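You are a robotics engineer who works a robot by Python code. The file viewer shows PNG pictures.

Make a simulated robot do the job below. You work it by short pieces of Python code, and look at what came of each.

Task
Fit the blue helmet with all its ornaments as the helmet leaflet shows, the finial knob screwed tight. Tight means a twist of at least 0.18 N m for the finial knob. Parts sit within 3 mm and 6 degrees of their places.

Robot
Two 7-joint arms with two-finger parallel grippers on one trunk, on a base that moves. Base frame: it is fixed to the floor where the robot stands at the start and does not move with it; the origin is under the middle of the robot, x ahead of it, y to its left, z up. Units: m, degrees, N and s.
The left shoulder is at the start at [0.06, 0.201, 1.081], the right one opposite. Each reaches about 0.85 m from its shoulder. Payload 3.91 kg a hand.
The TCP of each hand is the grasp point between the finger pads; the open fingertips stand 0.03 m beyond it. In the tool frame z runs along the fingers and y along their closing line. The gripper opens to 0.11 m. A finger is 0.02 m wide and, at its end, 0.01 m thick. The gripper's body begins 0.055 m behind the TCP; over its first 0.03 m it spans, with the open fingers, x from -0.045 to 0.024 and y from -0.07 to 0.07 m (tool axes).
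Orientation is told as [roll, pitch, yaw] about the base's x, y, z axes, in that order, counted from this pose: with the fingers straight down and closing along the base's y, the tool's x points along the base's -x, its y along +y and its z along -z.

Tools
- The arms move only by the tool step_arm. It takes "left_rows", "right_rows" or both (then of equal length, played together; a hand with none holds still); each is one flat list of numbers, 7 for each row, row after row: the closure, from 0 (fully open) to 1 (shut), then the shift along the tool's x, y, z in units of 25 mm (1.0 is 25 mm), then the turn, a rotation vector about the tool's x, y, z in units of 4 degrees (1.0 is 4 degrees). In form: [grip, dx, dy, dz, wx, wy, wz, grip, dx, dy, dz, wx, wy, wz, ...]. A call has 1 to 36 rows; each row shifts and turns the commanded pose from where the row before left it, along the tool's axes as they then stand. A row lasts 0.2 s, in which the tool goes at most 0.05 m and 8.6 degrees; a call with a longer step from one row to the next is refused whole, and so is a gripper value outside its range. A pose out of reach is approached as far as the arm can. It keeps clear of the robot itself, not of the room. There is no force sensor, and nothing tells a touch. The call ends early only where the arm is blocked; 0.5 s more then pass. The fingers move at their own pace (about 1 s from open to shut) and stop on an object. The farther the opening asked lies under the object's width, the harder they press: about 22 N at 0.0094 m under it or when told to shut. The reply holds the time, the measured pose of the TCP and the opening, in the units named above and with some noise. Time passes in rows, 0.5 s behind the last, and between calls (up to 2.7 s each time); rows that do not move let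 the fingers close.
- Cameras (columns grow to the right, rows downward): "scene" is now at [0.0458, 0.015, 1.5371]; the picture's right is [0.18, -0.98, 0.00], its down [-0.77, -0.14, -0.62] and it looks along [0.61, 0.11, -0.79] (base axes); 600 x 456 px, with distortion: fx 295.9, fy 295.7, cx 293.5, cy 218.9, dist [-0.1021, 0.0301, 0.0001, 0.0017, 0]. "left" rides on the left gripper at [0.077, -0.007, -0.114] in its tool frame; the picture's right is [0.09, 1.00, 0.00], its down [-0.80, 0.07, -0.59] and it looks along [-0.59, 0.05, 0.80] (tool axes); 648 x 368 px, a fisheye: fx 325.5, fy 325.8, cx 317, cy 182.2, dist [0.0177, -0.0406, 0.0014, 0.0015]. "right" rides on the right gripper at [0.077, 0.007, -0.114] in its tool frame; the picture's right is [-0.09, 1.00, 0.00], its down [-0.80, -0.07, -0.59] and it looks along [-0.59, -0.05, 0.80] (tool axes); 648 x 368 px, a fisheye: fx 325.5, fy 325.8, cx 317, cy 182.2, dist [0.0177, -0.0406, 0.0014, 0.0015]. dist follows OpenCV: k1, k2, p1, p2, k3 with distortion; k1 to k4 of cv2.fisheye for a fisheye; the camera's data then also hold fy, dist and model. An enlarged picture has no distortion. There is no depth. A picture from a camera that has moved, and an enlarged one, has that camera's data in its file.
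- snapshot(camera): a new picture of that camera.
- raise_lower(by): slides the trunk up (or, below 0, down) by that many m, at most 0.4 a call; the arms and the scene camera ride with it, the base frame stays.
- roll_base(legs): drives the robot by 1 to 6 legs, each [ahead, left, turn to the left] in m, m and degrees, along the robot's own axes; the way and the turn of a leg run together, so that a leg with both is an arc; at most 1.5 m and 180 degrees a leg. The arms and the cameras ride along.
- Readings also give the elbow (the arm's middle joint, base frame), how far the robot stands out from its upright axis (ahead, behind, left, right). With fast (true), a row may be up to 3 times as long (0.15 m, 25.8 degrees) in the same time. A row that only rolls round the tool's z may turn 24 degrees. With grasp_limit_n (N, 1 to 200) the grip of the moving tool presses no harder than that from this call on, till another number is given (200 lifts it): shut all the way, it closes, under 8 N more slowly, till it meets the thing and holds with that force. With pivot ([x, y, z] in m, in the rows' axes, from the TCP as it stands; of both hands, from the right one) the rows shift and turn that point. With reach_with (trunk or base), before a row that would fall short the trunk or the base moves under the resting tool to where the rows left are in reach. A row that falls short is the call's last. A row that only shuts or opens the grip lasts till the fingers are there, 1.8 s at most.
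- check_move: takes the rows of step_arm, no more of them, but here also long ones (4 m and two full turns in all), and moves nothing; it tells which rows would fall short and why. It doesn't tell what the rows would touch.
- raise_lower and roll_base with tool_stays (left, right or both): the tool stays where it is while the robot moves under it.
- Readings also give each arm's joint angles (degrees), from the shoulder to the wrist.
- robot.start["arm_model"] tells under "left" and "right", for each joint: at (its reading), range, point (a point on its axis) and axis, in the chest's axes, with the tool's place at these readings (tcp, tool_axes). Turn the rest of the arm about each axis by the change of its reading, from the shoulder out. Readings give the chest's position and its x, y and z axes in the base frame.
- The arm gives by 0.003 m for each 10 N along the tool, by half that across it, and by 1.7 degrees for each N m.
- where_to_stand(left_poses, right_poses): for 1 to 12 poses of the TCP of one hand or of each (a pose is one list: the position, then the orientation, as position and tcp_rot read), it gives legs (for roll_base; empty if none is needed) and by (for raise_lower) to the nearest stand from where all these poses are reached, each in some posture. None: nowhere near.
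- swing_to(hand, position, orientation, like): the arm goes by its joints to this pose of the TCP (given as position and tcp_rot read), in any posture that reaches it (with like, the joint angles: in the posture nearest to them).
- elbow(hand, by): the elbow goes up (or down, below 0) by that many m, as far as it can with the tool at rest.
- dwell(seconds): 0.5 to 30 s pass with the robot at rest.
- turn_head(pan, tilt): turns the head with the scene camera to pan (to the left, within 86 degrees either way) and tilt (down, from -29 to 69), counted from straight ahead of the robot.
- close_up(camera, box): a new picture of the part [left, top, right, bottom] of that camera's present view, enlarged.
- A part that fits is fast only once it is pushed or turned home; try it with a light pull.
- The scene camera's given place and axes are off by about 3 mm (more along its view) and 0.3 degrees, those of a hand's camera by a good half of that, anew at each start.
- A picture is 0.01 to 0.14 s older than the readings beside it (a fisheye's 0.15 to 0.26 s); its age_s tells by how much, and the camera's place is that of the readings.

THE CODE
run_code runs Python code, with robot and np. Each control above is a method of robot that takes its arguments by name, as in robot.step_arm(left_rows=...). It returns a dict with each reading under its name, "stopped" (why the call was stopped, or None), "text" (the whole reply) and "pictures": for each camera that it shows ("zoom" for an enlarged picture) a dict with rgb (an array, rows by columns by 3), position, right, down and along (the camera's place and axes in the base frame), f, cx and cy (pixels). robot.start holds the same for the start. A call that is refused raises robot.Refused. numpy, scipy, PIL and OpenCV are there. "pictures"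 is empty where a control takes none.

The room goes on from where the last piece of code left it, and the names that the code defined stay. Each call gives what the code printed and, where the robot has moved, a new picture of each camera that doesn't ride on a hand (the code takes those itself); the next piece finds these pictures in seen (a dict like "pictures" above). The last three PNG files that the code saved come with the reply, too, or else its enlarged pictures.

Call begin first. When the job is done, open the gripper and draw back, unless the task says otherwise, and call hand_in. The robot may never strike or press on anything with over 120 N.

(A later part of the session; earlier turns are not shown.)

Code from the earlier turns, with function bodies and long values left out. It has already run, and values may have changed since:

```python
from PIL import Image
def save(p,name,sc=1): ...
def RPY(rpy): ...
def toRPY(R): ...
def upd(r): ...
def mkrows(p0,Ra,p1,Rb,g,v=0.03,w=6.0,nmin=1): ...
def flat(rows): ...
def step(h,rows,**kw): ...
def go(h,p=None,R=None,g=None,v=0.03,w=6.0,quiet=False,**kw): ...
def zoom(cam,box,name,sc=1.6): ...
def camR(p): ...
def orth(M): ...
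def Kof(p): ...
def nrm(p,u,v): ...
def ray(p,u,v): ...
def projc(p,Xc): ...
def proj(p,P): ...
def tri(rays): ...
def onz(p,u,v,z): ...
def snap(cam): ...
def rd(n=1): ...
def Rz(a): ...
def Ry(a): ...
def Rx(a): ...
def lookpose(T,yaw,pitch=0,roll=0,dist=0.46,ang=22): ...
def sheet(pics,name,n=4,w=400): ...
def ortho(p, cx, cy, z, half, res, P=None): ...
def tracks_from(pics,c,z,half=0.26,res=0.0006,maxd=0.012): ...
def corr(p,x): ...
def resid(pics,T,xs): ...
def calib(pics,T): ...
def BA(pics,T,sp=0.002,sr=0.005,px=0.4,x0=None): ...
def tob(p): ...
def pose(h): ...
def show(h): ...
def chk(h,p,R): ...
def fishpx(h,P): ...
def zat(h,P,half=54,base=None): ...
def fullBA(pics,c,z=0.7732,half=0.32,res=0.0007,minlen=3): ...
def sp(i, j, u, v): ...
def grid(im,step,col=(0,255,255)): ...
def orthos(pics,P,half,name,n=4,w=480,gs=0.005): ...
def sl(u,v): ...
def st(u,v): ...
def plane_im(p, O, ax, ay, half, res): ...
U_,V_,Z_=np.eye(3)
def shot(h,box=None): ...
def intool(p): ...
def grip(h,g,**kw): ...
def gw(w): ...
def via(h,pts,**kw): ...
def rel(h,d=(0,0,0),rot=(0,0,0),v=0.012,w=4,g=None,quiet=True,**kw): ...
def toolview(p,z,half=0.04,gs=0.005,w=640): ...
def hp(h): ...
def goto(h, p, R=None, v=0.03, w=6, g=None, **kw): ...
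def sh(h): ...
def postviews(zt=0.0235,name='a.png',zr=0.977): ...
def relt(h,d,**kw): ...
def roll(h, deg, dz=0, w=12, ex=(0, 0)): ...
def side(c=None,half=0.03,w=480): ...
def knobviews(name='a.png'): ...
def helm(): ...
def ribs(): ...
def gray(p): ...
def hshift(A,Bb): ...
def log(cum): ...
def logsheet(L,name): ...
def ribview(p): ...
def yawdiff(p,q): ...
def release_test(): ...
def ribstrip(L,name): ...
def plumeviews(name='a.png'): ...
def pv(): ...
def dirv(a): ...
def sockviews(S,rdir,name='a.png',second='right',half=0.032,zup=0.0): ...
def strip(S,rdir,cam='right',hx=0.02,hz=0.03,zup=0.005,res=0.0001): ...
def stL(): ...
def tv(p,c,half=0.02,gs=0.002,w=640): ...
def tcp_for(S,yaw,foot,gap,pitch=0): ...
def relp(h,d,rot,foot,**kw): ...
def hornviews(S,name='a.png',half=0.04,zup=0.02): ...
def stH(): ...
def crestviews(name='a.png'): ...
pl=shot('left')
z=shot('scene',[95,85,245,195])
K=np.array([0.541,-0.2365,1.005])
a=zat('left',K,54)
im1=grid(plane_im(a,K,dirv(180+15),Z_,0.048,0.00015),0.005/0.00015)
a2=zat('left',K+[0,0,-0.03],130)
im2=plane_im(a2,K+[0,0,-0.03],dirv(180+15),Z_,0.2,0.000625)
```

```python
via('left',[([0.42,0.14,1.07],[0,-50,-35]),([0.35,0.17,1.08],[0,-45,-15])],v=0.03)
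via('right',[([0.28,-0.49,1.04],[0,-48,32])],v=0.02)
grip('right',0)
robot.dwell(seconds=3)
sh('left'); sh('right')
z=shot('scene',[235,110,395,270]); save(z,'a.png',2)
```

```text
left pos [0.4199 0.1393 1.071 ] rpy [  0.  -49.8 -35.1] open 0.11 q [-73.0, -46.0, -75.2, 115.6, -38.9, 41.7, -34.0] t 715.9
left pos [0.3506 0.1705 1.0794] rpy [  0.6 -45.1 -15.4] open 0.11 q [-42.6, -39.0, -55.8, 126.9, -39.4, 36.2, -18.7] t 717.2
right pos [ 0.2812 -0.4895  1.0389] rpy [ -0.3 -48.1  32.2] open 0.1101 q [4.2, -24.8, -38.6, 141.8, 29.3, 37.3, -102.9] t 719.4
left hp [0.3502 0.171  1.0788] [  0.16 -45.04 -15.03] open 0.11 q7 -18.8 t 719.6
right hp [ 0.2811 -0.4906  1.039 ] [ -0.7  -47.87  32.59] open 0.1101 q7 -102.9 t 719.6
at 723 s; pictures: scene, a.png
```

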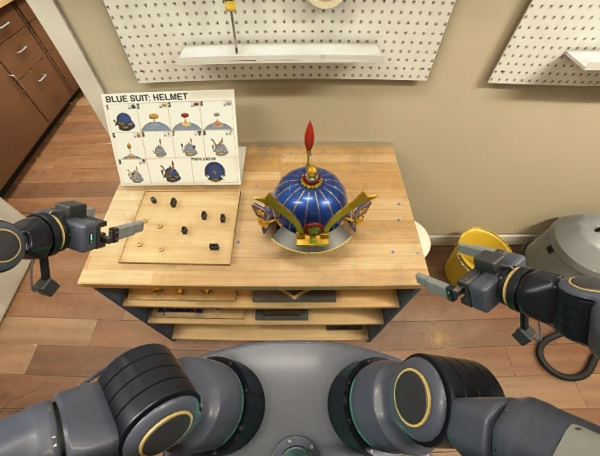

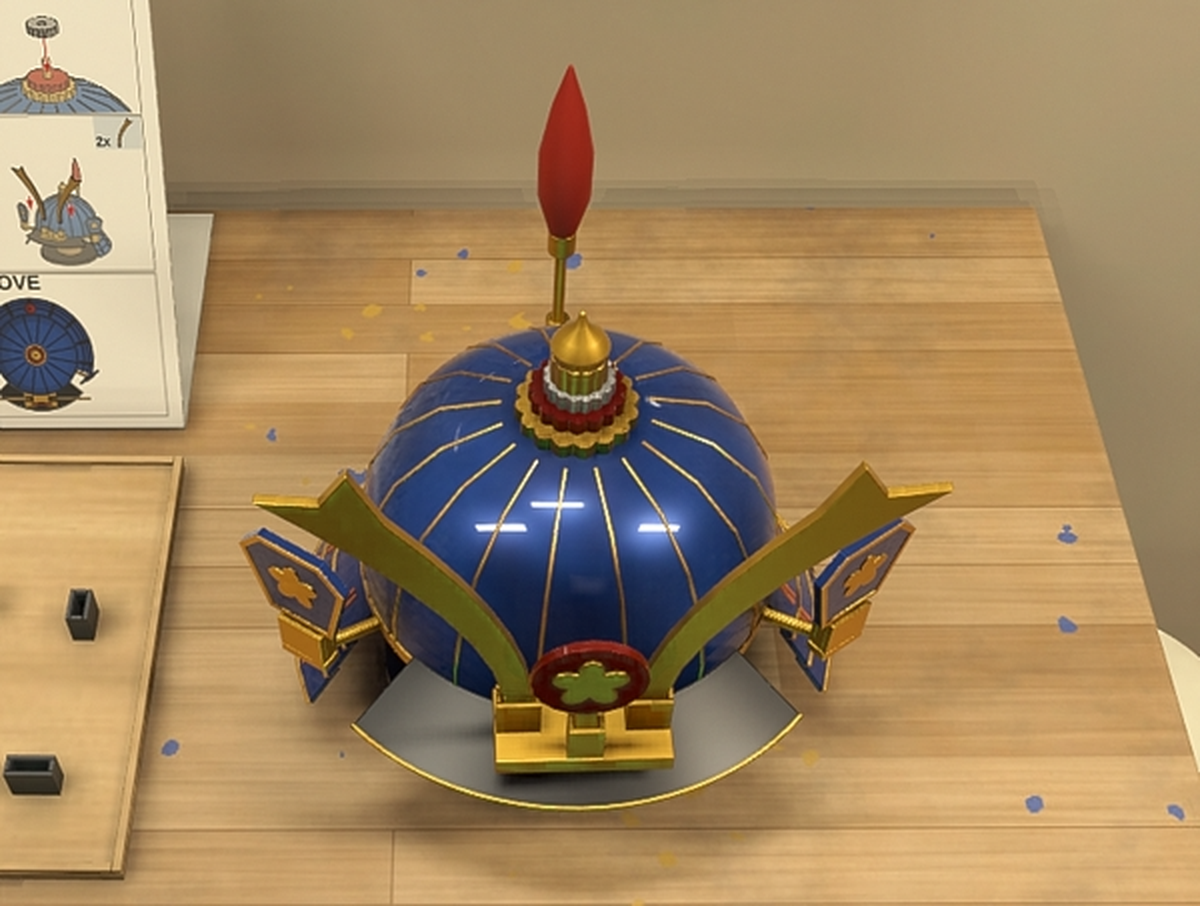

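Request:
hand_in()

```text
Handed in.
```

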